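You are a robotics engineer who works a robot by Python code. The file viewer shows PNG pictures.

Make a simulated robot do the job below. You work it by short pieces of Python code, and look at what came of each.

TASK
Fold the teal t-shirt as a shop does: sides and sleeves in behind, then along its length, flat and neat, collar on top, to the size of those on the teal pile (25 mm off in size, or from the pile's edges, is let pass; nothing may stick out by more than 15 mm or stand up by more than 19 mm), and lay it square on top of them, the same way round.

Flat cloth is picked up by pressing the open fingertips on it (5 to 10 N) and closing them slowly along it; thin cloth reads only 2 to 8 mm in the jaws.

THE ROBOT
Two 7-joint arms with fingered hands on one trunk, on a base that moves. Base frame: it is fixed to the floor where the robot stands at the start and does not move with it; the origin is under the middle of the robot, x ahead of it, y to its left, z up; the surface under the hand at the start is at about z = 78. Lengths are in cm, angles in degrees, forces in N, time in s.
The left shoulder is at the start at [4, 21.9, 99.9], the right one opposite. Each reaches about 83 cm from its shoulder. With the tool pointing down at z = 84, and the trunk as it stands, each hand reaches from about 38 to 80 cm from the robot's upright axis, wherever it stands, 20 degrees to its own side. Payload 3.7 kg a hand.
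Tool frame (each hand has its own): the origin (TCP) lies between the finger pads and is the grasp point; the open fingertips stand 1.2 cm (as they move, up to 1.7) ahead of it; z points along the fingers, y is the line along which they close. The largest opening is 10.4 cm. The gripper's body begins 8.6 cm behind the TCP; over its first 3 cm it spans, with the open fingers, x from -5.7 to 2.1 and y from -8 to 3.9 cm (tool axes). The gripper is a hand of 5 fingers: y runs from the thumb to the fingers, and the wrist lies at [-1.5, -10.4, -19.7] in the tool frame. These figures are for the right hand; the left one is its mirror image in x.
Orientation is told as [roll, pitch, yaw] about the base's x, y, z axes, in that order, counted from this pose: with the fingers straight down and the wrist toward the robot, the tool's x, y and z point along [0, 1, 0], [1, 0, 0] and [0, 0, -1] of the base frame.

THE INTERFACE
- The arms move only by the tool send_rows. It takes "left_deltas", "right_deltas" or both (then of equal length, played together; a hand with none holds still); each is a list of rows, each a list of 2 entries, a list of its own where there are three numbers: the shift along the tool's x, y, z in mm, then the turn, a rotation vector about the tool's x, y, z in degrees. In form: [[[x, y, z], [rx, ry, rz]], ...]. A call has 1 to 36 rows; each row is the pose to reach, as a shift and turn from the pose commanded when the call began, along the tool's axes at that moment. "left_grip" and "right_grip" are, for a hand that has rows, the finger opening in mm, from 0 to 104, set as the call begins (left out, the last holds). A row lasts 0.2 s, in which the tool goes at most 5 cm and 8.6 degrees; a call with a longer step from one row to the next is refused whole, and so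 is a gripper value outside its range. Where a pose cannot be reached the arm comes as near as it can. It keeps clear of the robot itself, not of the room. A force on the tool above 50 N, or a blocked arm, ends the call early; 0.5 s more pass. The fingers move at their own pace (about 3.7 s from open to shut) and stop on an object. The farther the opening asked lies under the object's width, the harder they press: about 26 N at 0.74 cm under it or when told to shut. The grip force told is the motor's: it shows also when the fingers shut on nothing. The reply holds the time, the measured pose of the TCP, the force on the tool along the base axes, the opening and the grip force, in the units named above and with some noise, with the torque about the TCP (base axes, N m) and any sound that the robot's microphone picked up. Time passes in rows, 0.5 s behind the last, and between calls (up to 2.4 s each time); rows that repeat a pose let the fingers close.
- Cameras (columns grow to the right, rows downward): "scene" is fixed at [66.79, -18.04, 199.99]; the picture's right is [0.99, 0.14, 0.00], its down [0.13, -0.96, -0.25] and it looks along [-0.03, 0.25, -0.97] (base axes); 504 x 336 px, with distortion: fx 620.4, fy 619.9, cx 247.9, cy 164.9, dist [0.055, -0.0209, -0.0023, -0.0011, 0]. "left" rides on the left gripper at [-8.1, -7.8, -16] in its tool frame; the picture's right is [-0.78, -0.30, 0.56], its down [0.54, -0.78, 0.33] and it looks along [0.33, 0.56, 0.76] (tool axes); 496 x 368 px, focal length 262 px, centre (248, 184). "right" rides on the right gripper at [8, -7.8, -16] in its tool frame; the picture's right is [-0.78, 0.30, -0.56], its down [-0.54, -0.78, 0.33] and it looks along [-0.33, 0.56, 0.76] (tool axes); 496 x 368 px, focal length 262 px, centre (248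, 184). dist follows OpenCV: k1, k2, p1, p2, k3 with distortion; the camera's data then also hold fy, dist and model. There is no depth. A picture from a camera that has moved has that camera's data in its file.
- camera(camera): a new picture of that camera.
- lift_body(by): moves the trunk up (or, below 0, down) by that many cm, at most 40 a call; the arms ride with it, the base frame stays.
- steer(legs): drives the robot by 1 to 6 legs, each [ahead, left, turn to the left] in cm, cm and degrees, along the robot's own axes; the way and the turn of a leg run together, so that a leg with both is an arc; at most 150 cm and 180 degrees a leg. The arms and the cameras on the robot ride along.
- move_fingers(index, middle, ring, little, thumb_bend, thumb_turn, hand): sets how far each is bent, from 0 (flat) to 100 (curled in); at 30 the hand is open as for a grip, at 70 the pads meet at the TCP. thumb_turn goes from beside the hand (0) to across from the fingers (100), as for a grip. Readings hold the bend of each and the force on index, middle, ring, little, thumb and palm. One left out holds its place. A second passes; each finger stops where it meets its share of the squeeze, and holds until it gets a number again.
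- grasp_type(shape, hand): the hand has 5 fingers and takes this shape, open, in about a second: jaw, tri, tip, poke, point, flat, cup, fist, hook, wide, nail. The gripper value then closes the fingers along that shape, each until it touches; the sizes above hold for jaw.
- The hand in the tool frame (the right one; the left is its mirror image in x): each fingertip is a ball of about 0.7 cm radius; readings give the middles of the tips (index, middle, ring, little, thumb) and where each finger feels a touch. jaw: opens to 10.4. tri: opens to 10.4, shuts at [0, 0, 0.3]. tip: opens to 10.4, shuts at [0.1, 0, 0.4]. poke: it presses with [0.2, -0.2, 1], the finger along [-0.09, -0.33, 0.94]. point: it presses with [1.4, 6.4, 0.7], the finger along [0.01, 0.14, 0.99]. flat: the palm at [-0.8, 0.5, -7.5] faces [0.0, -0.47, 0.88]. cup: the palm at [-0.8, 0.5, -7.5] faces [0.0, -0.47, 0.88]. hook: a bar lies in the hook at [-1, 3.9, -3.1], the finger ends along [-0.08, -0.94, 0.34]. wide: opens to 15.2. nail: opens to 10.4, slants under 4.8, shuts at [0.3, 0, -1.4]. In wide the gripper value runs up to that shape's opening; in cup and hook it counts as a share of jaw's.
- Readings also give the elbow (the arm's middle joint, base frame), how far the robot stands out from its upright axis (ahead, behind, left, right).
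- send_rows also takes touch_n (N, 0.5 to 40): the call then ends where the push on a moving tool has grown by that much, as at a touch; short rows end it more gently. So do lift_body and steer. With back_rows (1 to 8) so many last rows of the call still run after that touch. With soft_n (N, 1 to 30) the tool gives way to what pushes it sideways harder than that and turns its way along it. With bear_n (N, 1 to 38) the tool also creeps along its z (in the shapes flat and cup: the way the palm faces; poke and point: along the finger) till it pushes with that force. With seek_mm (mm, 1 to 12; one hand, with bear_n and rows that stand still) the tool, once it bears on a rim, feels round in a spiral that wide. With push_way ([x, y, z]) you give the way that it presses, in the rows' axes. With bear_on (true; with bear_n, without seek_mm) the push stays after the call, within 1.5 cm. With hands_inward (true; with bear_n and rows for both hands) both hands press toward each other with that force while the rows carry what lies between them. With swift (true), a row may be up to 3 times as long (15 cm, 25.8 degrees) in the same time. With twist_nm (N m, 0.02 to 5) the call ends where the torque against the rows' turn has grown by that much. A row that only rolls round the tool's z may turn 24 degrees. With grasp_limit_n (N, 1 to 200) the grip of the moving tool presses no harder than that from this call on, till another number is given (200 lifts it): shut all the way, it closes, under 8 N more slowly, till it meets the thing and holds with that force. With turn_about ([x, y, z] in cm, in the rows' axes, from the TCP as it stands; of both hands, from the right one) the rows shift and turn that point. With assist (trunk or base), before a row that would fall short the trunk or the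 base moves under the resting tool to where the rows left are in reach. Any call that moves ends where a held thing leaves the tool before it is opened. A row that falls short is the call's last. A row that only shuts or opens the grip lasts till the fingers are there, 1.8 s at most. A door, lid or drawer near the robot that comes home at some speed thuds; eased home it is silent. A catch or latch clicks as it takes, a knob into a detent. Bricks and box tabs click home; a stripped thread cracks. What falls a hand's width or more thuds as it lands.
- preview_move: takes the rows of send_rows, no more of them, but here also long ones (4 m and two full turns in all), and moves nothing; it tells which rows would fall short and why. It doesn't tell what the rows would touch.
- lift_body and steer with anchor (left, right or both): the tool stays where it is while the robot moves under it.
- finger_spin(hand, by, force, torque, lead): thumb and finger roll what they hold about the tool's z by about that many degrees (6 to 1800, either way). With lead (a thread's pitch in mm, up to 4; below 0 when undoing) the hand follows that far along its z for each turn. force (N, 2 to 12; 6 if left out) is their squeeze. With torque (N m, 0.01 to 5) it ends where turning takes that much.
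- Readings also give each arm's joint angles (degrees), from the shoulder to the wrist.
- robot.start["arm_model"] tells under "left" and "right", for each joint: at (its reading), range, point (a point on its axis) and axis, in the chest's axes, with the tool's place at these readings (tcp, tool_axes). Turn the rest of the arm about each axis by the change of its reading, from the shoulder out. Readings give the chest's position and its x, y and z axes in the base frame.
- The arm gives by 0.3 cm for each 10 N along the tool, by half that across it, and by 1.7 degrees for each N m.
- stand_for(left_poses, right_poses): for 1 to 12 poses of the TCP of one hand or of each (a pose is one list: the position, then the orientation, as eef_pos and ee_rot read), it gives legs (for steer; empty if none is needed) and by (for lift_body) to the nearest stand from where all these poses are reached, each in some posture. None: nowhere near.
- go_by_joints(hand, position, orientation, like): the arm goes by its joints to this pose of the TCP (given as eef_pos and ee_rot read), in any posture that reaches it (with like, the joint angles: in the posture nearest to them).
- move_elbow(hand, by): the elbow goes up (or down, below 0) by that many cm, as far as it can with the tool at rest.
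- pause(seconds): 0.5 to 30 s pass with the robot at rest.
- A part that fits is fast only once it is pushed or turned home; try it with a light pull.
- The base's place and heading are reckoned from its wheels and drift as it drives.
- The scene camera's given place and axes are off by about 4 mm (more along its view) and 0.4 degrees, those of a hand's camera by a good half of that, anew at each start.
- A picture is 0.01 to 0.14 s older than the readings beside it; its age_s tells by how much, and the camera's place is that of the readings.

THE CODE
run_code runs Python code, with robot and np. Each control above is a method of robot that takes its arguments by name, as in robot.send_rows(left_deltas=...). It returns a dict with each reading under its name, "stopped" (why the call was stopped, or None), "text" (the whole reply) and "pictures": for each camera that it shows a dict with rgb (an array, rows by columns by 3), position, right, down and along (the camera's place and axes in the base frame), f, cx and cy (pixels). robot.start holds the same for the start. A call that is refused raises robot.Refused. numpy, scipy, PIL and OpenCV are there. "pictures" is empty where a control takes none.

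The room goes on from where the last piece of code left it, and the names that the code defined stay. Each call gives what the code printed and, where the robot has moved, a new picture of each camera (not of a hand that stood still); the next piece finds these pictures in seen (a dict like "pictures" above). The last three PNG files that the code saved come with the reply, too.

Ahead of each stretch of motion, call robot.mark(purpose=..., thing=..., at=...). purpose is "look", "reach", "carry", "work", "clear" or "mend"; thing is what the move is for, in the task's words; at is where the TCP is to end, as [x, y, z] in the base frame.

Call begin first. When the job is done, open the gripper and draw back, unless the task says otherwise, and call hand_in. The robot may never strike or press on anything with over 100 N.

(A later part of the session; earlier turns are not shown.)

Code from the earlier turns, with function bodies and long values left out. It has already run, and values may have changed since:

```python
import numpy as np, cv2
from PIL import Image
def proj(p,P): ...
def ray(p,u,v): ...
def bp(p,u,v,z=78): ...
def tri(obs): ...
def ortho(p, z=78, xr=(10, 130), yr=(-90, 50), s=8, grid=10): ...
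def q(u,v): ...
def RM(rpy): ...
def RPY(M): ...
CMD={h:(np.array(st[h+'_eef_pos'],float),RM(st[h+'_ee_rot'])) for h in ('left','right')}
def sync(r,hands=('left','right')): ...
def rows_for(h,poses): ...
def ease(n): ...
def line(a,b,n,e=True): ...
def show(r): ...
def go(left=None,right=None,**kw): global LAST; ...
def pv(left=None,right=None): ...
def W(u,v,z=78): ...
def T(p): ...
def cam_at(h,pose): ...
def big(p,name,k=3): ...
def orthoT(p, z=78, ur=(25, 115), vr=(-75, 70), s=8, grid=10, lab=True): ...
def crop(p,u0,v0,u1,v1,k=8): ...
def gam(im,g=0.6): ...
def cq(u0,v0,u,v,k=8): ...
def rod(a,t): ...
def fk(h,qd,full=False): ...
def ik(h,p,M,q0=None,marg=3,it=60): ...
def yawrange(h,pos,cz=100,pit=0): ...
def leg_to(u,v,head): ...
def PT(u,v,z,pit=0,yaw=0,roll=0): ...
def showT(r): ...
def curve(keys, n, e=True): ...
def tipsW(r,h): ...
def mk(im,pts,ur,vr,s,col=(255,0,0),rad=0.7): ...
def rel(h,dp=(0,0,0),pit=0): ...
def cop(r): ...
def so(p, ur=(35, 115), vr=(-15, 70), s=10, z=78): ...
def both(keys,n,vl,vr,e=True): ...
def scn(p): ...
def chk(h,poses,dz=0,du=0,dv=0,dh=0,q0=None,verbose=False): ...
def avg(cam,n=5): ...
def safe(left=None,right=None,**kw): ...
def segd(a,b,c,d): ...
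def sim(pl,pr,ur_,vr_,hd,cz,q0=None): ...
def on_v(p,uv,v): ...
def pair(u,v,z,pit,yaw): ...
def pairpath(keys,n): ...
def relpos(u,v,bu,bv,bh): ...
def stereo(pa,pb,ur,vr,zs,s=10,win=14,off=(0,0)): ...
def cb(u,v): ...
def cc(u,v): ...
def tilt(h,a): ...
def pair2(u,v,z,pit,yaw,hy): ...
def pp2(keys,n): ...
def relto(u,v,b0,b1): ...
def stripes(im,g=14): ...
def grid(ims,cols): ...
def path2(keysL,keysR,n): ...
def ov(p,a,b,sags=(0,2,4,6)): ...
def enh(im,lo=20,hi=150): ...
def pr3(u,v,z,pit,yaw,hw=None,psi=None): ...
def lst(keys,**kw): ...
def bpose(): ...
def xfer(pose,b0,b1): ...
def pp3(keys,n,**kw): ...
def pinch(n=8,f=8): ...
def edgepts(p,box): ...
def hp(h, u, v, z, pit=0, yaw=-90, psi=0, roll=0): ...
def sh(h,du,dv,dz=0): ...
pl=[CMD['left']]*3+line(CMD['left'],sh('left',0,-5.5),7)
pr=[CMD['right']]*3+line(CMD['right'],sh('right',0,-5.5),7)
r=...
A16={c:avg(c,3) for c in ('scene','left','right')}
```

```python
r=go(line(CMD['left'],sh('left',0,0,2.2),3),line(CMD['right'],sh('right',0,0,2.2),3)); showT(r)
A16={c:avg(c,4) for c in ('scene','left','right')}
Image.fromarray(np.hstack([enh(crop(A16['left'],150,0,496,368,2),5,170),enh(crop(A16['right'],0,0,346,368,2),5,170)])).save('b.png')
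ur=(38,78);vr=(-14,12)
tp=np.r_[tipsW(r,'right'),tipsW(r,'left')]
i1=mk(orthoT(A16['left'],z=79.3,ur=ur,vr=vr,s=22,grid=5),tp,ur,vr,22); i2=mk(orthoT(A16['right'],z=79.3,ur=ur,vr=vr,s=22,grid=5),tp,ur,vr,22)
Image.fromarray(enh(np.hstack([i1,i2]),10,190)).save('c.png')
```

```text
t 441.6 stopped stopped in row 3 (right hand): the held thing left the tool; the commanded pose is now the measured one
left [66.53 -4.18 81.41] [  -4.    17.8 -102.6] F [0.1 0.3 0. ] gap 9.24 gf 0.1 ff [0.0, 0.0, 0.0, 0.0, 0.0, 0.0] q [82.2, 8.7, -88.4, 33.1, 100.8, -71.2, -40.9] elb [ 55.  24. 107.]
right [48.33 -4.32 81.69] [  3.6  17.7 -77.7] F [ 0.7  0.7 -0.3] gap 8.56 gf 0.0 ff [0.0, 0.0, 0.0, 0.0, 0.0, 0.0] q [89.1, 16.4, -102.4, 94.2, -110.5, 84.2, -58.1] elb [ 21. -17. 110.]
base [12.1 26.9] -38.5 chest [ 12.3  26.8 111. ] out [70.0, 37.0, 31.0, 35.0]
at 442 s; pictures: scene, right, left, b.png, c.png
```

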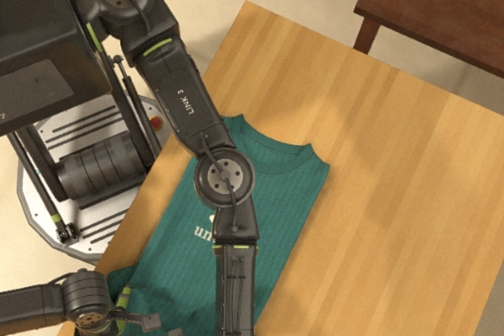

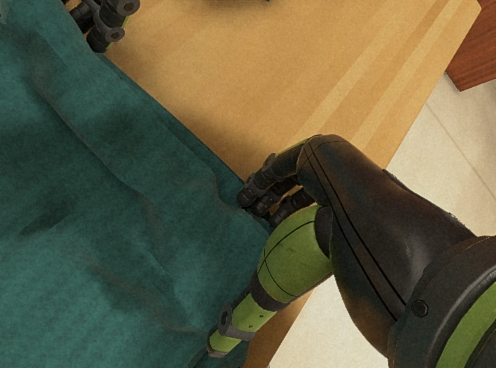

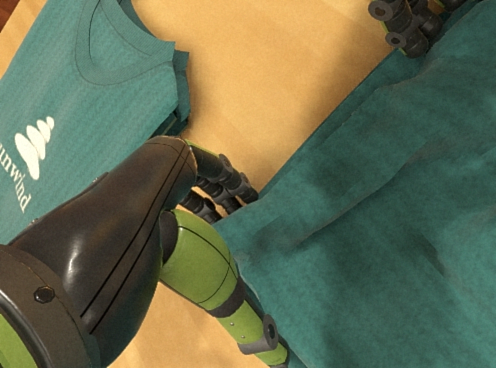

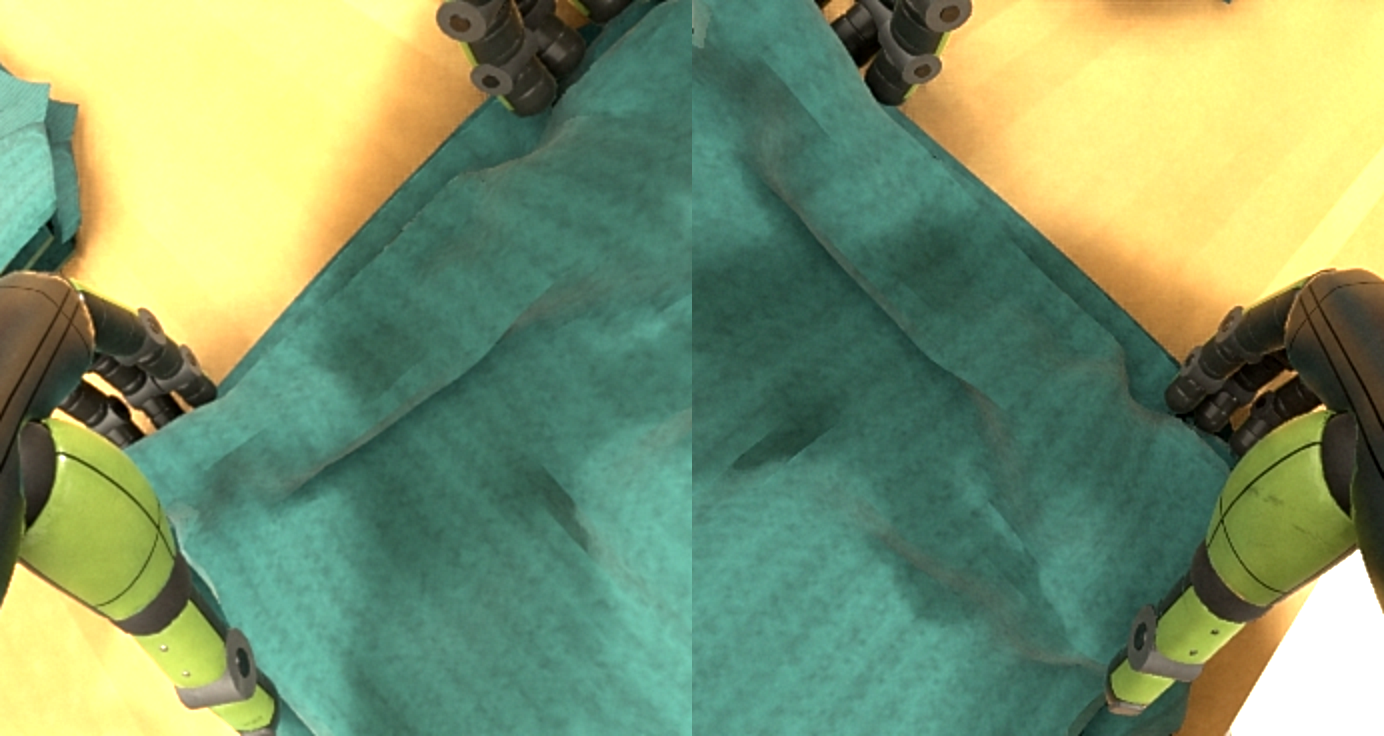

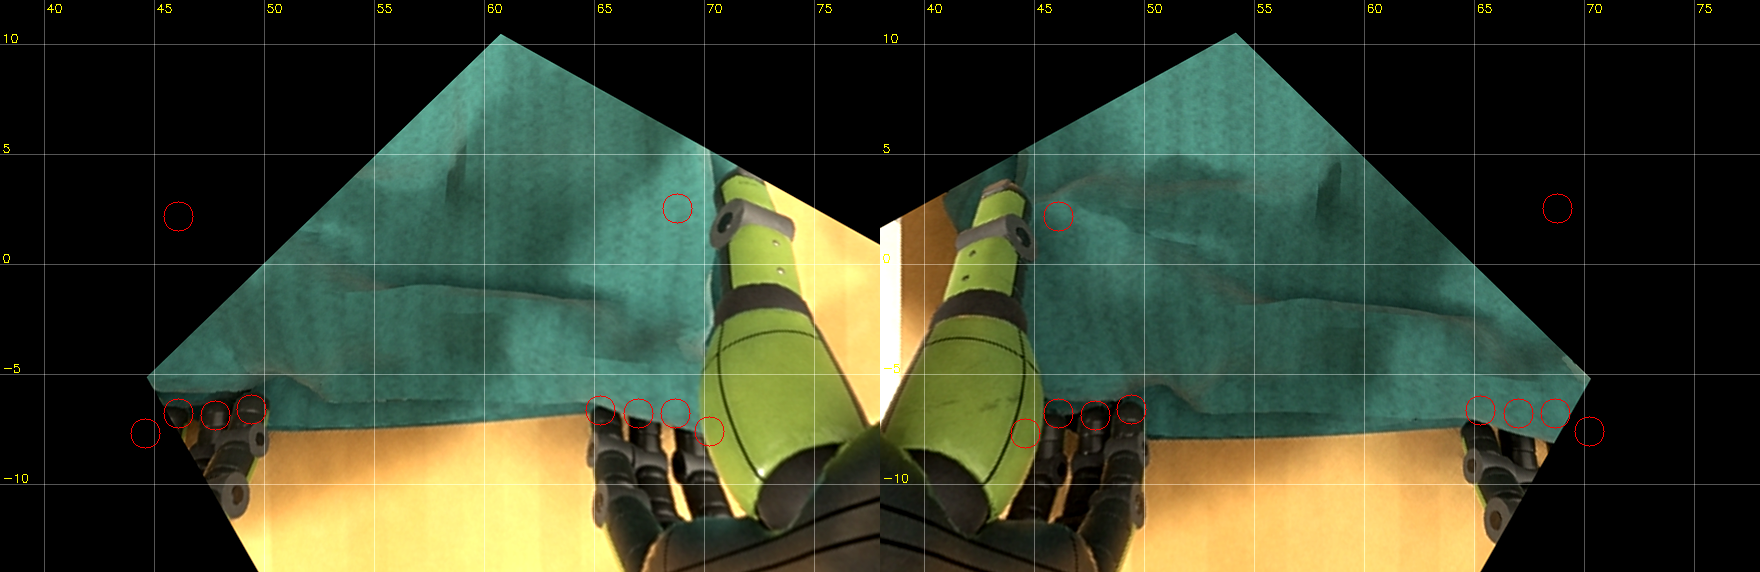

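```python
pl=line(CMD['left'],(W(66.5,-3.6,80.4),CMD['left'][1]),2); pr=line(CMD['right'],(W(48.4,-4.1,80.5),CMD['right'][1]),2)
r=go(pl,pr)
r=go([CMD['left']]*6,[CMD['right']]*6,bear_n=5); showT(r)
if min(r['left_wrist_force'][2],r['right_wrist_force'][2])<2.5:
    r=go([CMD['left']]*4,[CMD['right']]*4,bear_n=5); showT(r)
b=bpose(); lg=leg_to(b[0],b[1]-5.5,b[2]); print(lg)
r=robot.steer(legs=[lg]); LAST=r; sync(r); showT(r)
A16={c:avg(c,4) for c in ('scene','left','right')}
Image.fromarray(np.hstack([enh(crop(A16['left'],150,0,496,368,2),5,170),enh(crop(A16['right'],0,0,346,368,2),5,170)])).save('b.png')
Image.fromarray(so(A16['scene'],ur=(35,80),vr=(-12,60),s=14)).save('a.png')
```

```text
t 444.5 stopped None
left [66.48 -3.47 80.03] [  -3.9   17.4 -102.5] F [ 0.4 -0.7  5. ] gap 9.2 gf 0.1 ff [0.0, 0.0, 0.1, 0.1, 0.0, 0.0] q [80.6, 10.6, -88.2, 36.0, 100.0, -69.5, -40.3] elb [ 56.  25. 106.]
right [48.41 -4.04 80.18] [  3.6  17.4 -77.7] F [ 0.8 -0.5  5.6] gap 8.66 gf 0.1 ff [0.1, 0.1, 0.1, 0.0, 0.0, 0.1] q [87.6, 15.5, -103.4, 93.2, -112.2, 83.2, -57.4] elb [ 22. -17. 109.]
base [12.2 26.9] -38.5 chest [ 12.2  26.8 111. ] out [70.0, 38.0, 32.0, 35.0]
[3.4, -4.3, 0.0]
t 446.2 stopped None
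left [66.43 -8.87 79.98] [  -4.    17.6 -102.6] F [0.8 1.2 4.6] gap 9.0 gf 0.0 ff [0.0, 0.1, 0.1, 0.1, 0.1, 0.0] q [80.6, 10.8, -88.3, 36.3, 99.9, -69.6, -40.2] elb [ 56.  20. 106.]
right [48.36 -9.49 80.07] [  3.6  17.7 -77.7] F [1.  2.1 4. ] gap 8.56 gf 0.1 ff [0.0, 0.0, 0.0, 0.0, 0.1, 0.0] q [87.5, 15.5, -103.4, 93.1, -112.1, 83.0, -57.4] elb [ 22. -23. 109.]
base [11.6 21.9] -38.6 chest [ 12.1  21.4 111. ] out [70.0, 38.0, 32.0, 35.0]
at 446 s; pictures: scene, right, left, b.png, a.png
```

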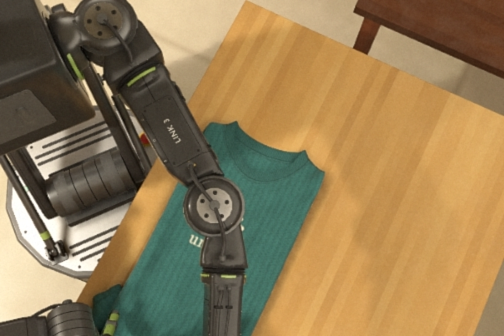

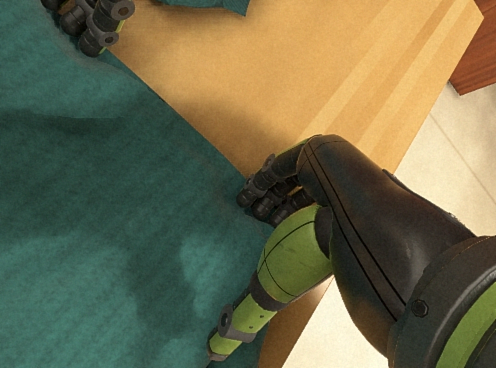

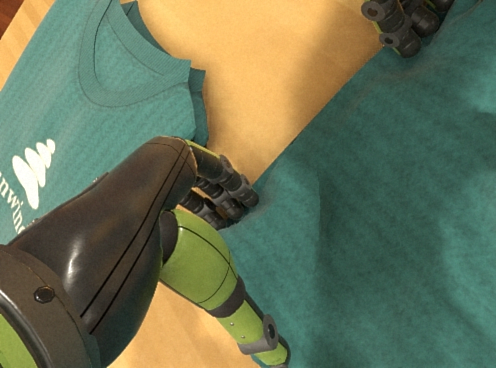

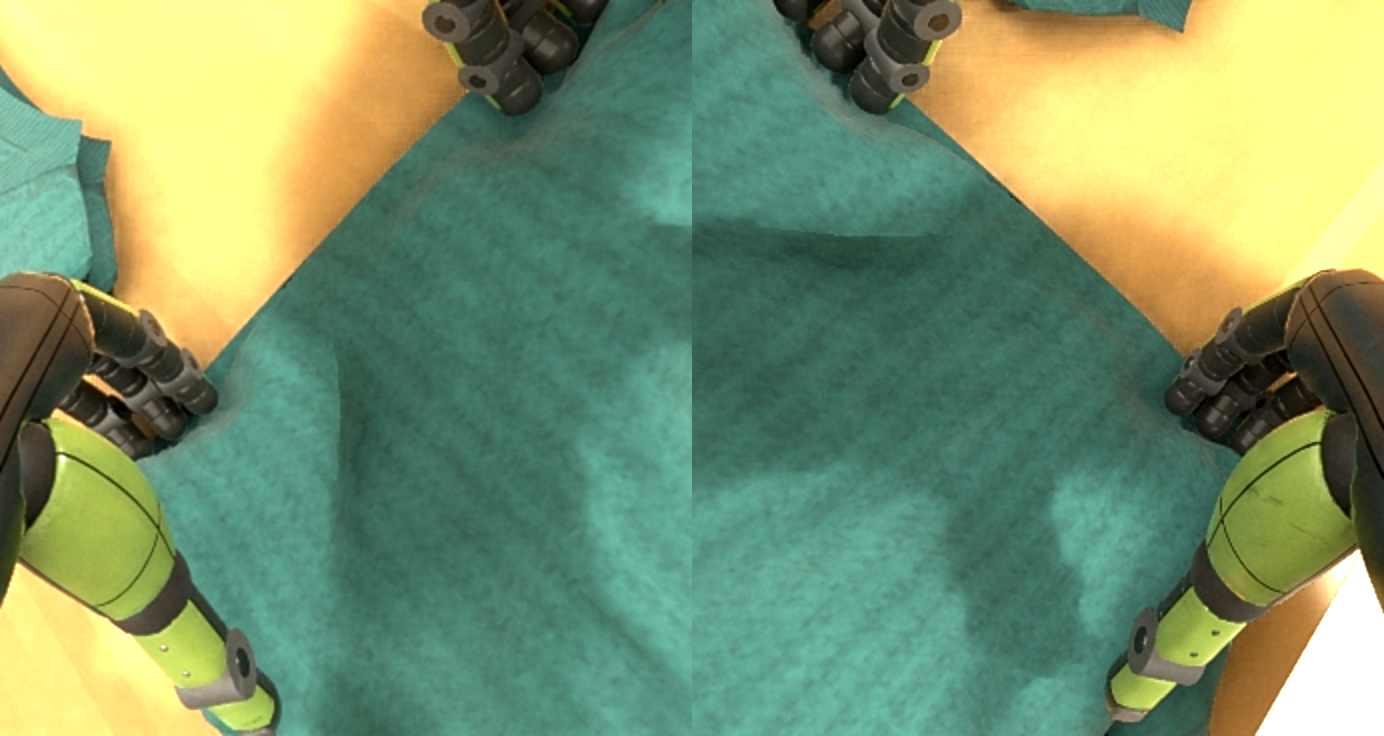

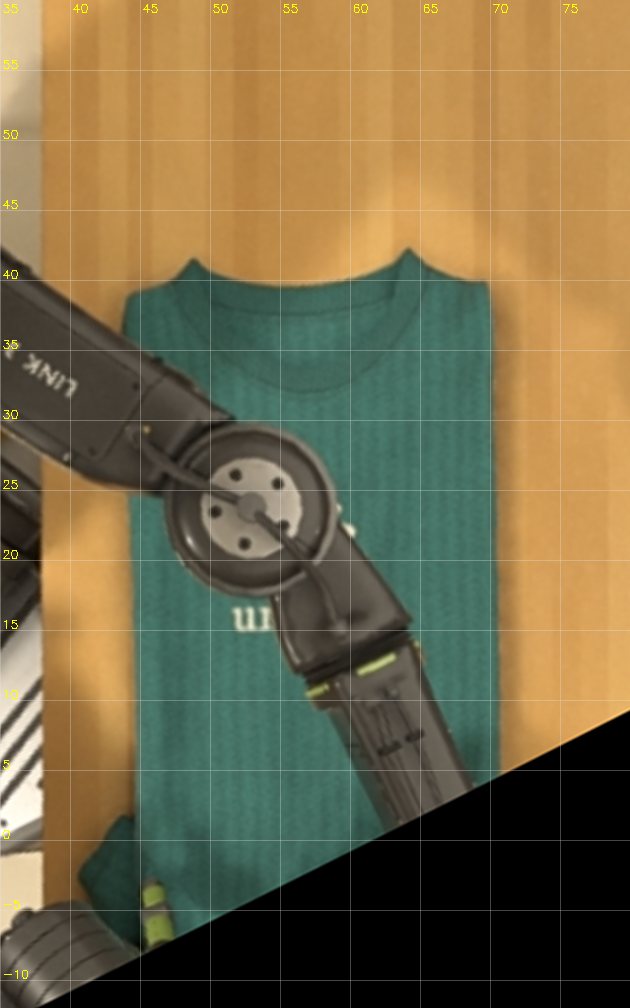

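```python
robot.mark(purpose='reach',thing='teal t-shirt, both edges at the length fold',at=W(50.6,5.7,79.5).round(1).tolist())
r=go(line(CMD['left'],sh('left',0,0.3,3.5),3),line(CMD['right'],sh('right',0,0.3,3.5),3)); print(r['stopped'])
pl=curve([CMD['left'],hp('left',66.8,-5,87.5,10,-90,10,3),hp('left',67.5,5.7,88,0,-90,6,12)],10)
pr=curve([CMD['right'],hp('right',48.8,-5,87.5,10,-90,9,0),hp('right',50.6,5.7,86.5,0,-90,3,0)],10)
r=safe(pl,pr,left_grip=52,right_grip=52); showT(r); print(r['left_bend'],r['right_bend'])
A17={c:avg(c,6) for c in ('scene','left','right')}
ur=(36,78);vr=(-18,20)
tp=np.r_[tipsW(r,'right'),tipsW(r,'left')]
i1=mk(orthoT(A17['left'],z=79.0,ur=ur,vr=vr,s=18,grid=5),tp,ur,vr,18); i2=mk(orthoT(A17['right'],z=79.0,ur=ur,vr=vr,s=18,grid=5),tp,ur,vr,18)
Image.fromarray(enh(np.hstack([i1,i2]),10,190)).save('b.png')
Image.fromarray(mk(so(A17['scene'],ur=(35,80),vr=(-12,50),s=14,z=79),tp,(35,80),(-12,50),14)).save('a.png')
```

```text
None
t 450.0 stopped None
left [67.51  5.73 87.94] [-11.9  -1.2 -96. ] F [-0.4  0.4  0. ] gap 5.18 gf 0.1 ff [0.0, 0.0, 0.0, 0.0, 0.0, 0.0] q [77.2, 51.7, -77.2, 79.2, 112.1, -64.3, -33.7] elb [ 60.  42. 107.]
right [50.67  5.72 86.51] [  0.    0.  -87.1] F [0.8 0.7 0.1] gap 5.16 gf 0.0 ff [0.0, 0.1, 0.1, 0.0, 0.0, 0.0] q [91.7, -17.6, -100.2, 80.4, -107.7, 110.3, -35.9] elb [ 32.  -8. 112.]
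base [11.6 21.8] -38.6 chest [ 12.3  21.5 110.9] out [61.0, 38.0, 53.0, 28.0]
[50.0, 50.0, 50.0, 50.0, 50.0, 100.0] [50.0, 50.0, 50.0, 50.0, 50.0, 100.0]
at 450 s; pictures: scene, right, left, b.png, a.png
```

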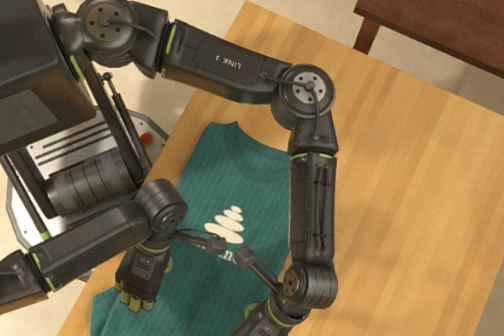

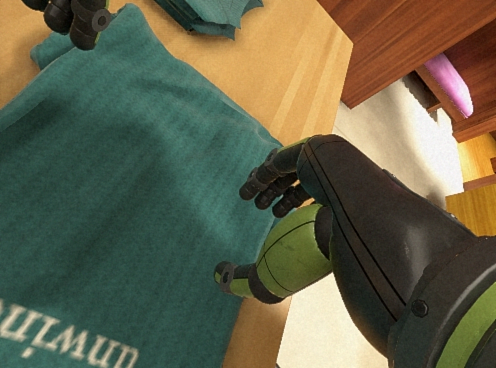

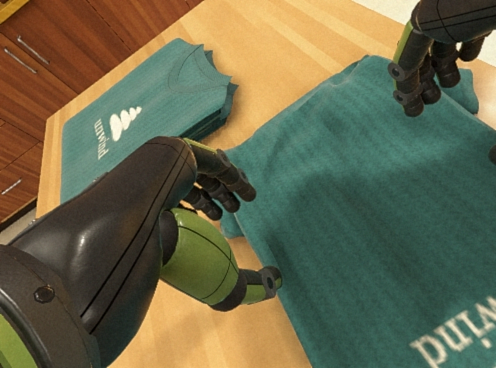

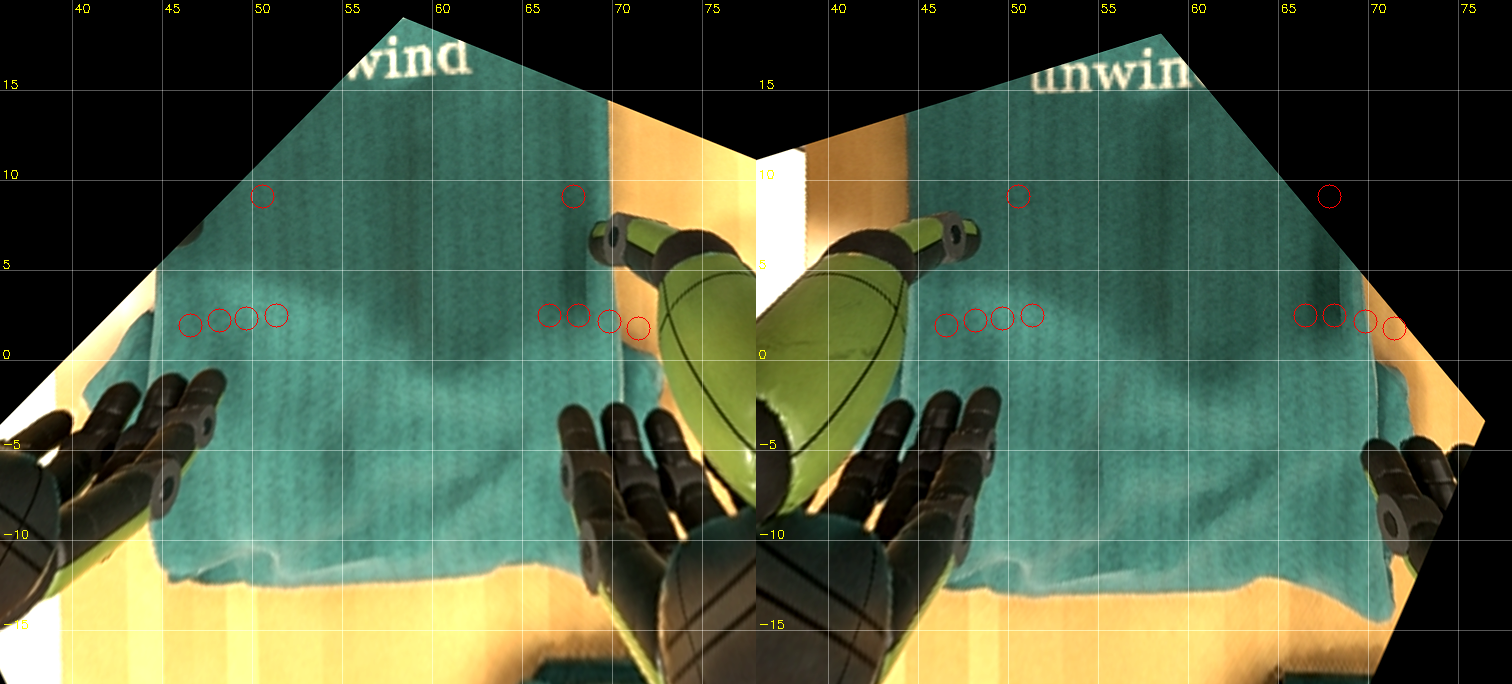

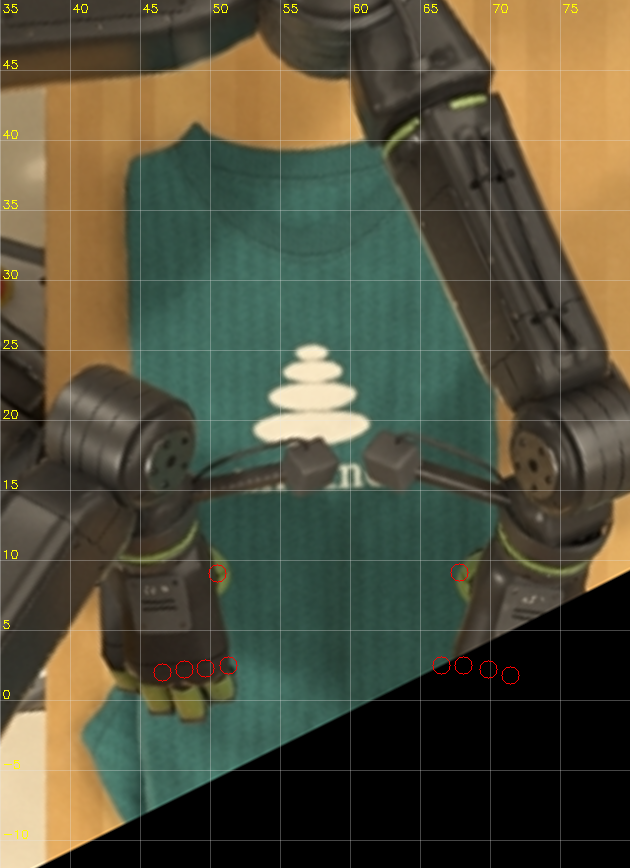

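```python
import inspect
S=avg('scene',5); L=avg('left',5); R=avg('right',5)
from PIL import Image
Image.fromarray(S['rgb'].astype(np.uint8)).resize((1008,672),Image.LANCZOS).save('s.png')
Image.fromarray(np.hstack([L['rgb'],R['rgb']]).astype(np.uint8)).resize((1984*3//4,736*3//4),Image.LANCZOS).save('lr.png')
```

```text
at 450 s; pictures: s.png, lr.png
```

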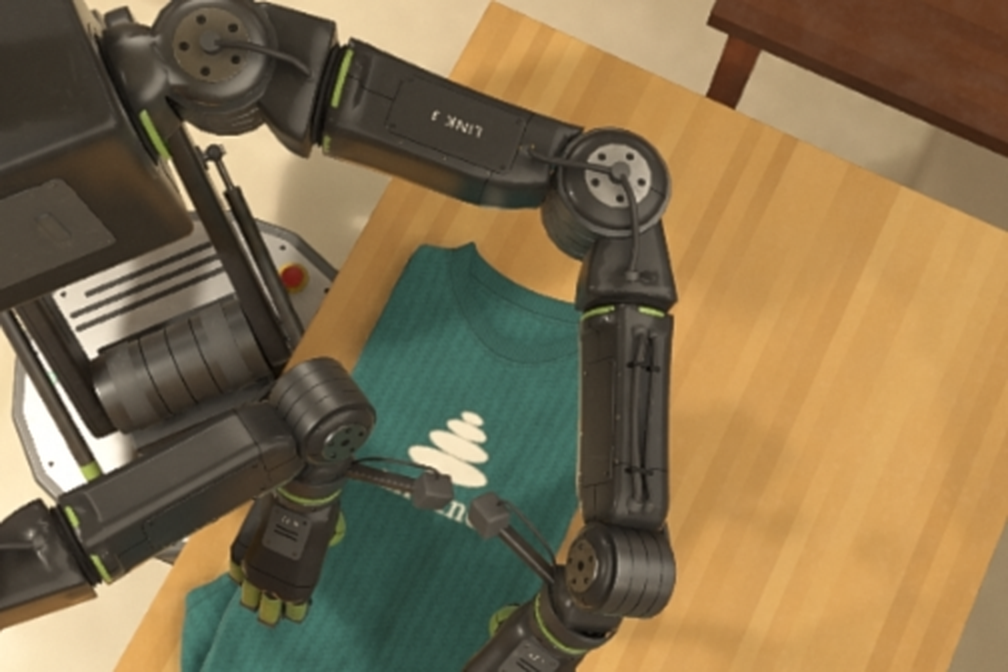

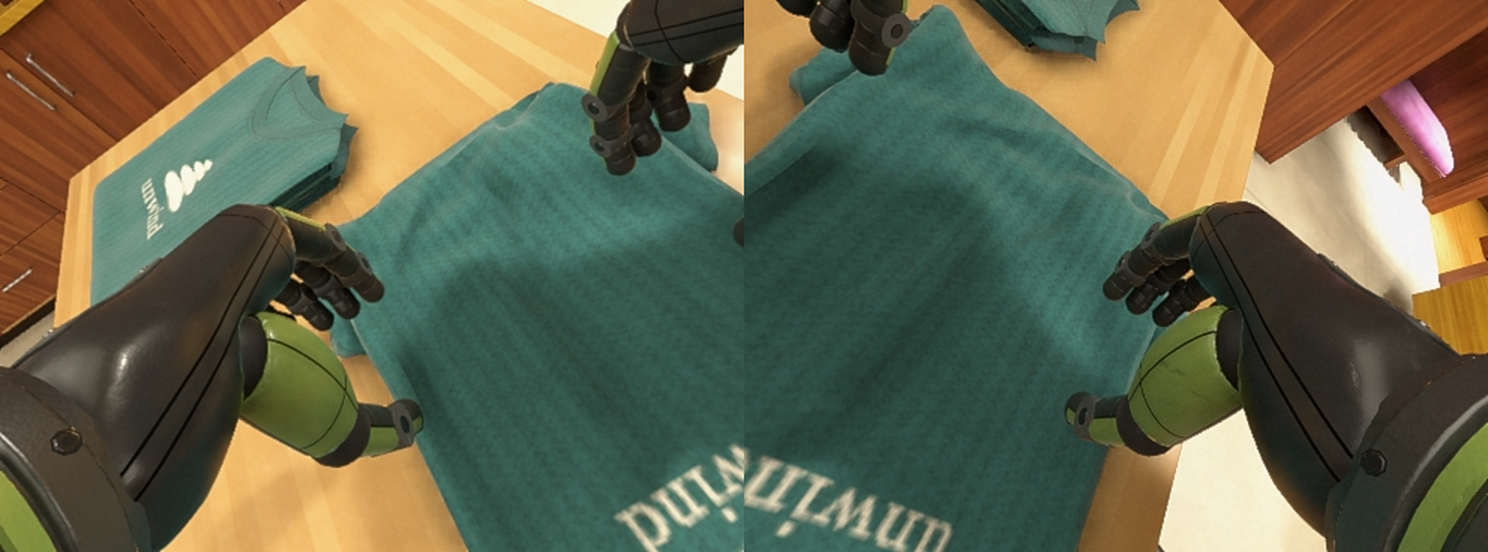

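```python
robot.mark(purpose="reach",thing="teal t-shirt, length-fold line near the near edge",at=W(50.65,5.7,79.4).round(1).tolist())
tg=hp('right',50.65,5.7,80.4,0,-90,3,0)
r=safe(right=line(CMD['right'],tg,5)); showT(r)
r=go(right=[CMD['right']]*8,bear_n=8); showT(r)
print(r['right_fingertips'],r['right_finger forces'])
L=avg('left',3); R=avg('right',3)
Image.fromarray(np.hstack([L['rgb'],R['rgb']]).astype(np.uint8)).resize((1984*3//4,736*3//4),Image.LANCZOS).save('lr.png')
```

```text
t 451.4 stopped None
left [67.53  5.79 87.91] [-11.9  -1.2 -96. ] F [ 0.2  0.5 -0.1] gap 5.18 gf 0.1 ff [0.0, 0.1, 0.1, 0.0, 0.1, 0.0] q [77.6, 51.7, -78.1, 79.2, 112.5, -64.0, -33.9] elb [ 60.  42. 107.]
right [50.71  5.79 80.32] [  0.   -0.1 -87. ] F [0.6 0.7 0. ] gap 5.16 gf 0.0 ff [0.0, 0.0, 0.1, 0.0, 0.0, 0.0] q [79.0, -17.6, -100.2, 77.0, -120.9, 111.2, -37.7] elb [ 31.  -7. 105.]
base [11.6 21.8] -38.6 chest [ 12.3  21.6 111. ] out [61.0, 38.0, 53.0, 28.0]
t 453.2 stopped None
left [67.51  5.78 87.95] [-11.9  -1.2 -96. ] F [ 0.3  0.6 -0.1] gap 5.18 gf 0.1 ff [0.0, 0.0, 0.1, 0.0, 0.0, 0.0] q [77.6, 51.6, -78.1, 79.0, 112.6, -64.0, -34.1] elb [ 60.  42. 107.]
right [50.71  5.71 79.41] [  0.   -0.3 -87.1] F [-0.3  0.8  8. ] gap 5.18 gf 0.1 ff [0.1, 0.0, 0.0, 0.0, 0.1, 0.0] q [78.2, -17.9, -101.3, 76.0, -121.4, 110.3, -37.7] elb [ 31.  -7. 105.]
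base [11.6 21.8] -38.6 chest [ 12.2  21.6 111. ] out [61.0, 38.0, 53.0, 28.0]
[[0.51, 3.29, 0.39], [-1.13, 3.38, 0.46], [-2.64, 3.38, 0.0], [-4.28, 3.57, -1.21], [0.06, -3.39, 0.23]] [0.1, 0.0, 0.0, 0.0, 0.1, 0.0]
at 453 s; pictures: scene, right, lr.png
```

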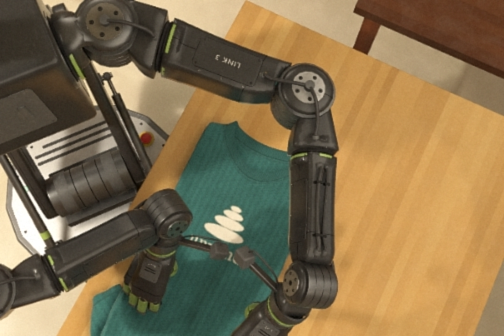

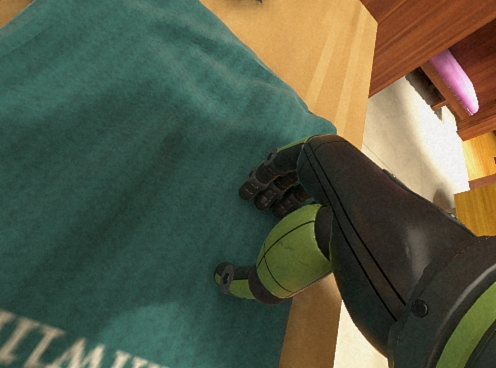

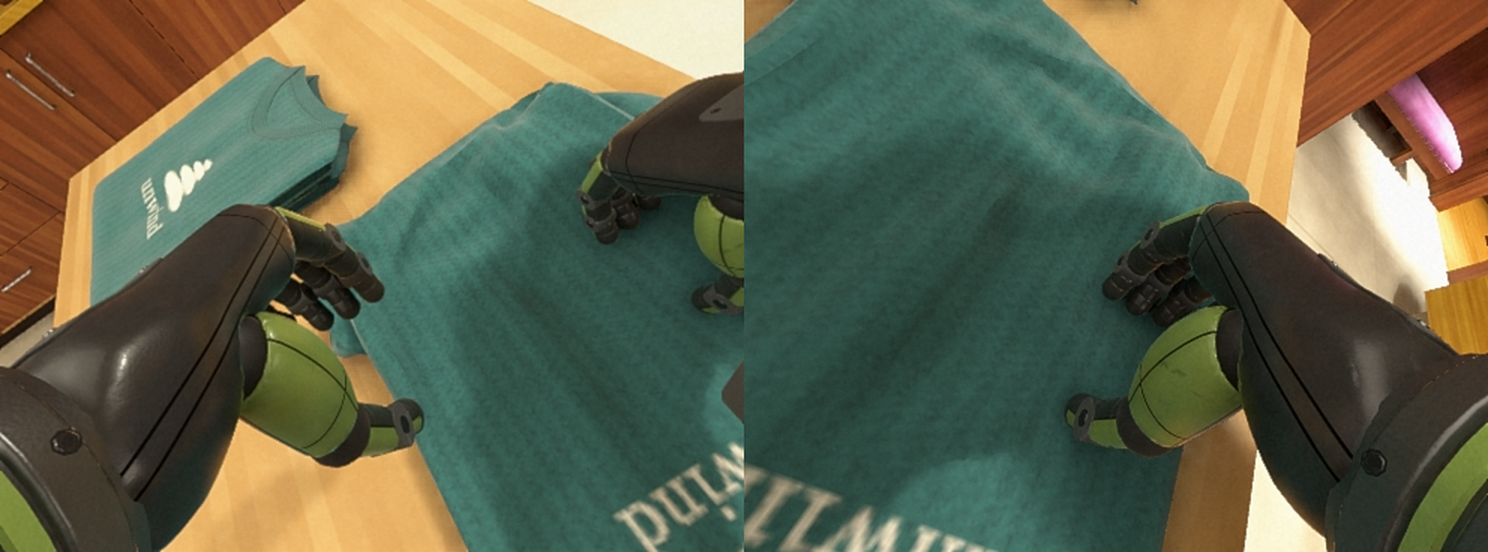

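```python
r=go(right=[CMD['right']]*12,bear_n=8,right_grip=0); showT(r)
if r['stopped']:
    r=go(right=[CMD['right']]*5,bear_n=8,right_grip=0); showT(r)
ft=np.array(r['right_fingertips'])
print(r['right_bend'],ft.tolist(),np.linalg.norm(ft[0]-ft[4]))
L=avg('left',3); R=avg('right',3)
Image.fromarray(np.hstack([L['rgb'],R['rgb']]).astype(np.uint8)).resize((1984*3//4,736*3//4),Image.LANCZOS).save('lr.png')
```

```text
t 458.5 stopped None
left [67.52  5.79 87.98] [-11.9  -1.2 -96. ] F [ 0.5  0.8 -0.2] gap 5.18 gf 0.0 ff [0.1, 0.0, 0.1, 0.1, 0.0, 0.1] q [77.6, 51.6, -78.1, 79.0, 112.6, -64.0, -34.0] elb [ 60.  42. 107.]
right [50.76  5.93 79.34] [  0.1   0.2 -87. ] F [1.  2.8 8. ] gap 0.0 gf 25.9 ff [0.0, 0.1, 0.0, 0.0, 0.0, 0.0] q [78.1, -17.9, -101.2, 76.1, -121.3, 109.8, -37.7] elb [ 31.  -7. 105.]
base [11.6 21.8] -38.6 chest [ 12.2  21.6 111. ] out [61.0, 38.0, 53.0, 28.0]
[72.0, 72.0, 71.0, 72.0, 62.0, 100.0] [[0.53, -0.24, 0.28], [-1.05, -0.07, 0.22], [-2.77, 0.15, 0.05], [-4.2, 0.21, -1.16], [-0.09, -1.86, 0.26]] 1.7347045858012828
at 459 s; pictures: scene, right, lr.png
```

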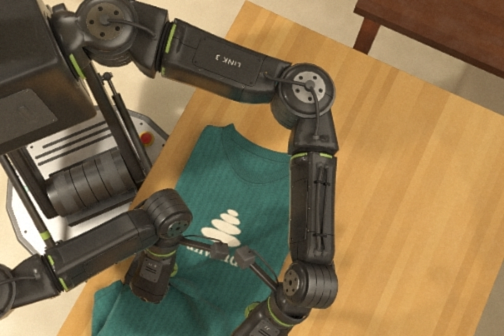

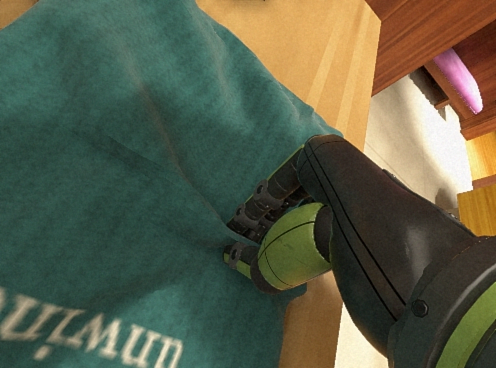

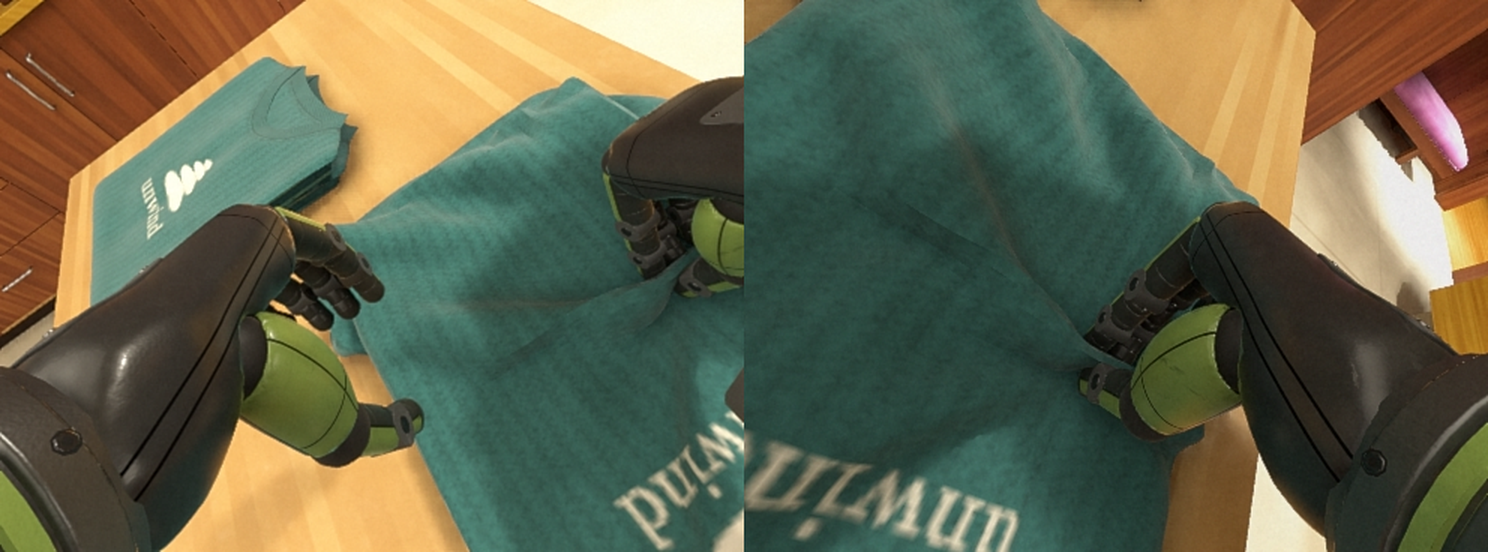

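```python
L=avg('left',6); R=avg('right',6); S2=avg('scene',6)
a=crop(R,170,170,330,320,5); b=crop(L,370,110,496,230,6)
print(type(a),np.shape(a),np.shape(b))
Image.fromarray(enh(np.array(a),10,140)).save('a.png'); Image.fromarray(enh(np.array(b),10,140)).save('b.png')
ur=(35,80); vr=(-20,50)
o1=orthoT(L,z=78.6,ur=ur,vr=vr,s=12,grid=5); o2=orthoT(R,z=78.6,ur=ur,vr=vr,s=12,grid=5); o3=so(S2,ur,vr,12,78.6)
Image.fromarray(np.hstack([enh(o1,10,190),enh(o2,10,190),o3])).save('c.png')
```

```text
<class 'numpy.ndarray'> (750, 800, 3) (720, 756, 3)
at 459 s; pictures: a.png, b.png, c.png
```

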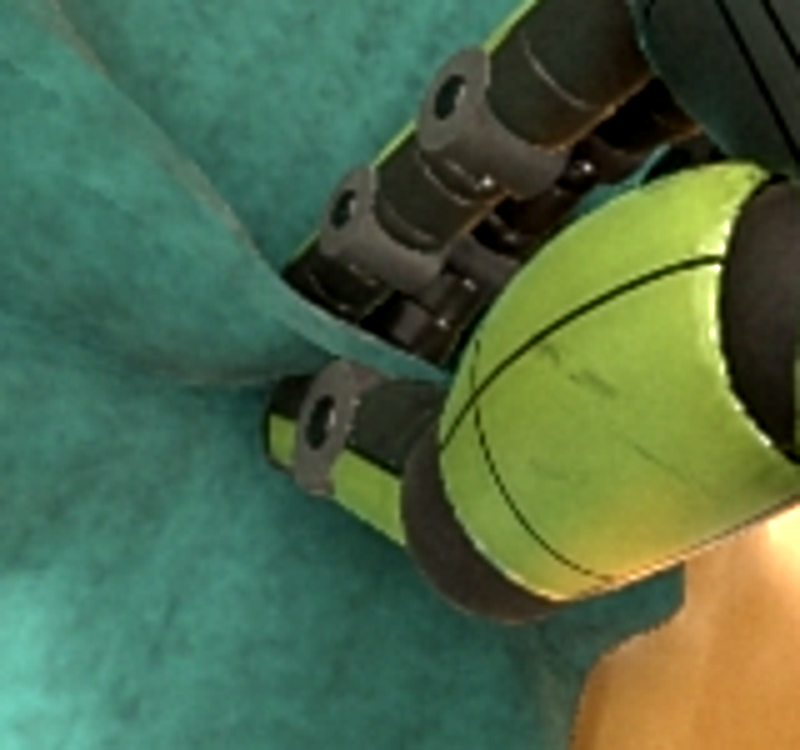

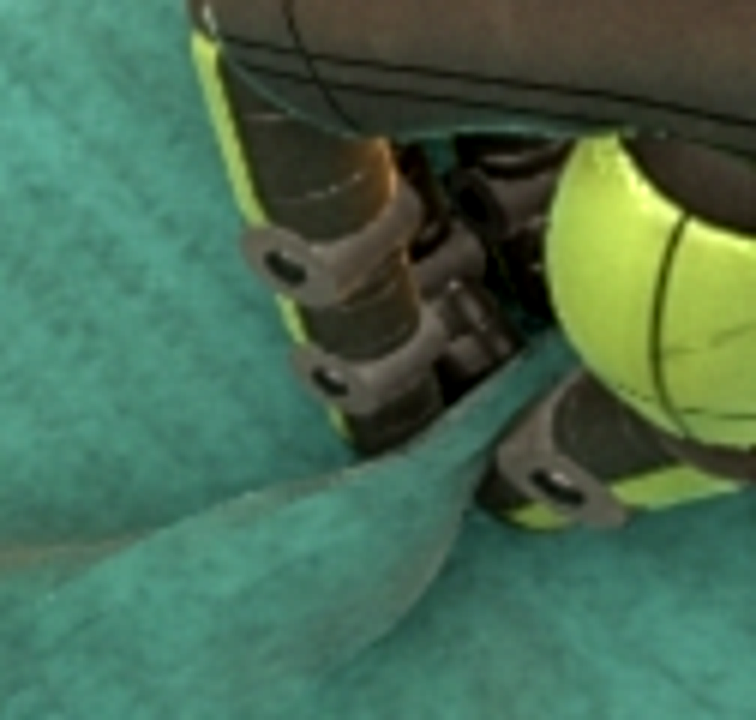

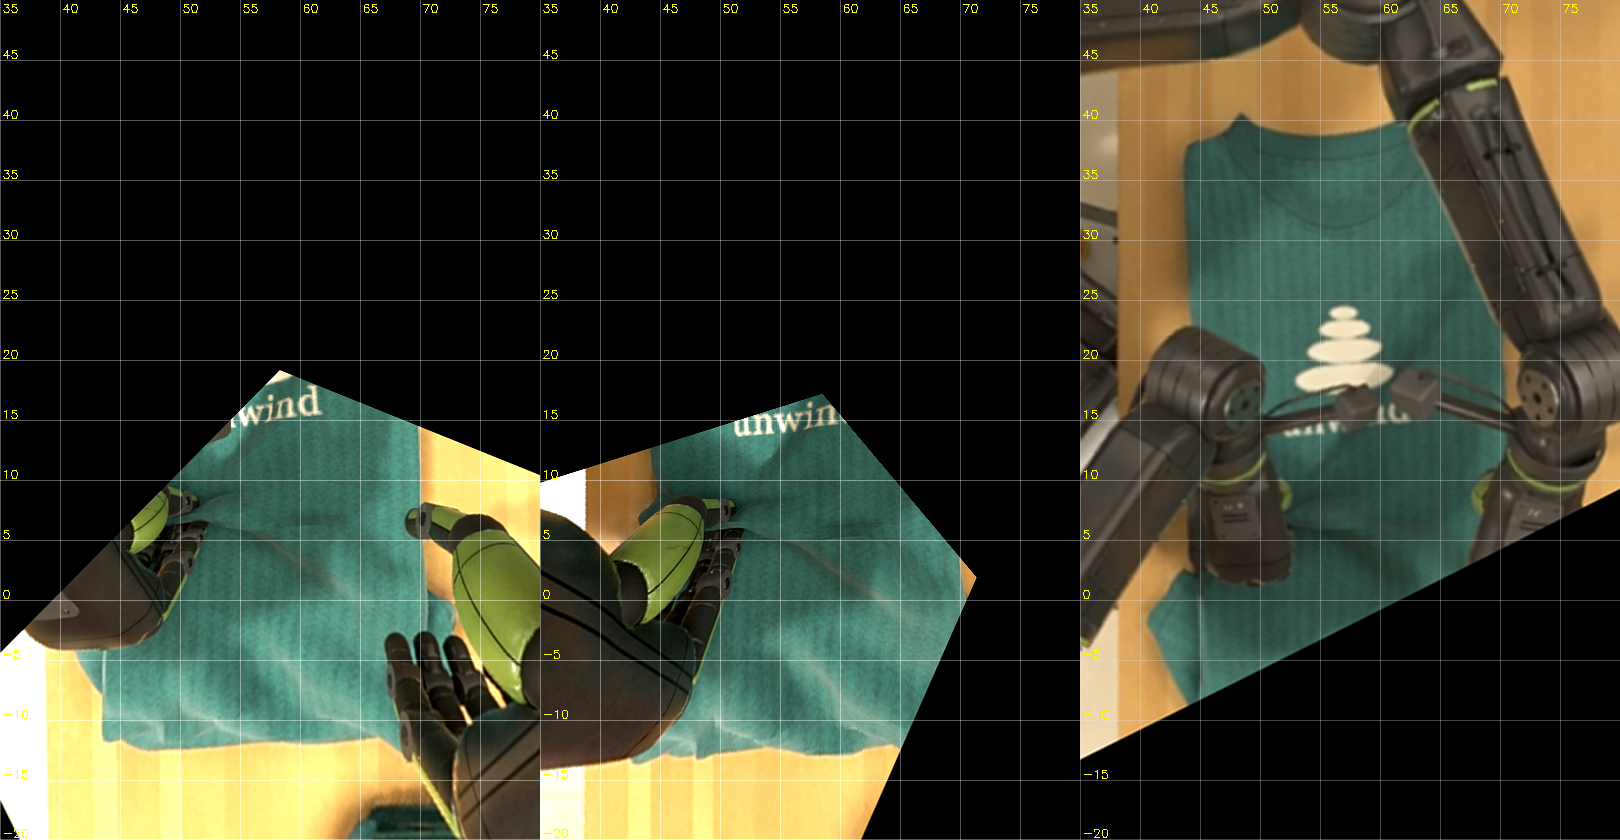

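```python
def camp(h,pose): return pose[0]+pose[1]@np.array([8 if h=='right' else -8,-7.8,-16])
tr=hp('right',50.6,5.6,81.0,0,-90,6,23)
tl=hp('left',64.1,5.7,80.4,0,-90,4,0)
n=10
pr=curve([CMD['right'],hp('right',50.7,5.85,80.4,0,-90,4,7),tr],6)+[tr]*4
pl=line(CMD['left'],tl,n)
print([round(np.linalg.norm(camp('left',a)-camp('right',b)),1) for a,b in zip(pl,pr)])
print([T(a[0]).round(1).tolist() for a in pl])
_=pv(pl,pr)
```

```text
[np.float64(10.3), np.float64(9.3), np.float64(8.7), np.float64(8.6), np.float64(8.6), np.float64(8.5), np.float64(7.6), np.float64(6.9), np.float64(6.4), np.float64(6.1)]
[[67.3, 5.7, 87.5], [67.0, 5.7, 86.8], [66.6, 5.7, 86.0], [66.2, 5.7, 85.1], [65.8, 5.7, 84.2], [65.4, 5.7, 83.3], [65.0, 5.7, 82.4], [64.6, 5.7, 81.6], [64.3, 5.7, 80.9], [64.1, 5.7, 80.4]]
every row is in reach
left fingertips at the last pose, as now bent (base frame): [[60.6, -18.3, 80.0], [62.2, -19.0, 80.0], [63.7, -19.6, 80.4], [65.0, -20.5, 81.6], [63.8, -12.4, 80.1]]
right fingertips at the last pose, as now bent (base frame): [[50.2, -11.3, 80.6], [48.8, -11.0, 79.9], [47.0, -10.9, 79.4], [45.3, -10.5, 80.1], [50.0, -9.5, 80.2]]
at 459 s; pictures: scene
```

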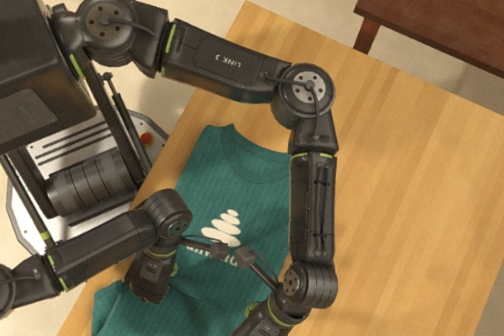

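```python
robot.mark(purpose="reach",thing="teal t-shirt, length-fold line near the far edge",at=W(64.1,5.7,79.4).round(1).tolist())
r=go(pl,pr); showT(r)
ft=np.array(r['right_fingertips']); print(r['right_bend'],np.linalg.norm(ft[0]-ft[4]))
L=avg('left',4); R=avg('right',4); S2=avg('scene',4)
Image.fromarray(np.hstack([L['rgb'],R['rgb']]).astype(np.uint8)).resize((1984*3//4,736*3//4),Image.LANCZOS).save('lr.png')
ur=(35,80); vr=(-20,50)
o1=orthoT(L,z=78.6,ur=ur,vr=vr,s=12,grid=5); o2=orthoT(R,z=78.6,ur=ur,vr=vr,s=12,grid=5); o3=so(S2,ur,vr,12,78.6)
o1=mk(enh(o1,10,190),tipsW(r,'left'),ur,vr,12)
Image.fromarray(np.hstack([o1,enh(o2,10,190),o3])).save('c.png')
```

```text
t 461.5 stopped None
left [64.19  5.68 80.36] [ -0.2  -0.1 -94. ] F [0.6 0.7 0.2] gap 5.18 gf 0.1 ff [0.1, 0.1, 0.0, 0.1, 0.0, 0.0] q [71.5, 55.5, -84.3, 95.9, 90.7, -46.1, -20.3] elb [ 59.  44. 105.]
right [50.52  5.49 80.61] [ 22.8  -2.5 -84.4] F [ 1.1  1.2 -0.2] gap 0.0 gf 25.8 ff [0.1, 0.0, 0.1, 0.1, 0.1, 0.0] q [73.6, -9.2, -101.8, 97.7, -143.3, 111.2, -22.2] elb [ 29. -11. 102.]
base [11.6 21.8] -38.6 chest [ 12.2  21.6 110.9] out [58.0, 38.0, 54.0, 28.0]
[71.0, 72.0, 71.0, 72.0, 62.0, 100.0] 1.8311471814138807
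at 462 s; pictures: scene, right, left, lr.png, c.png
```

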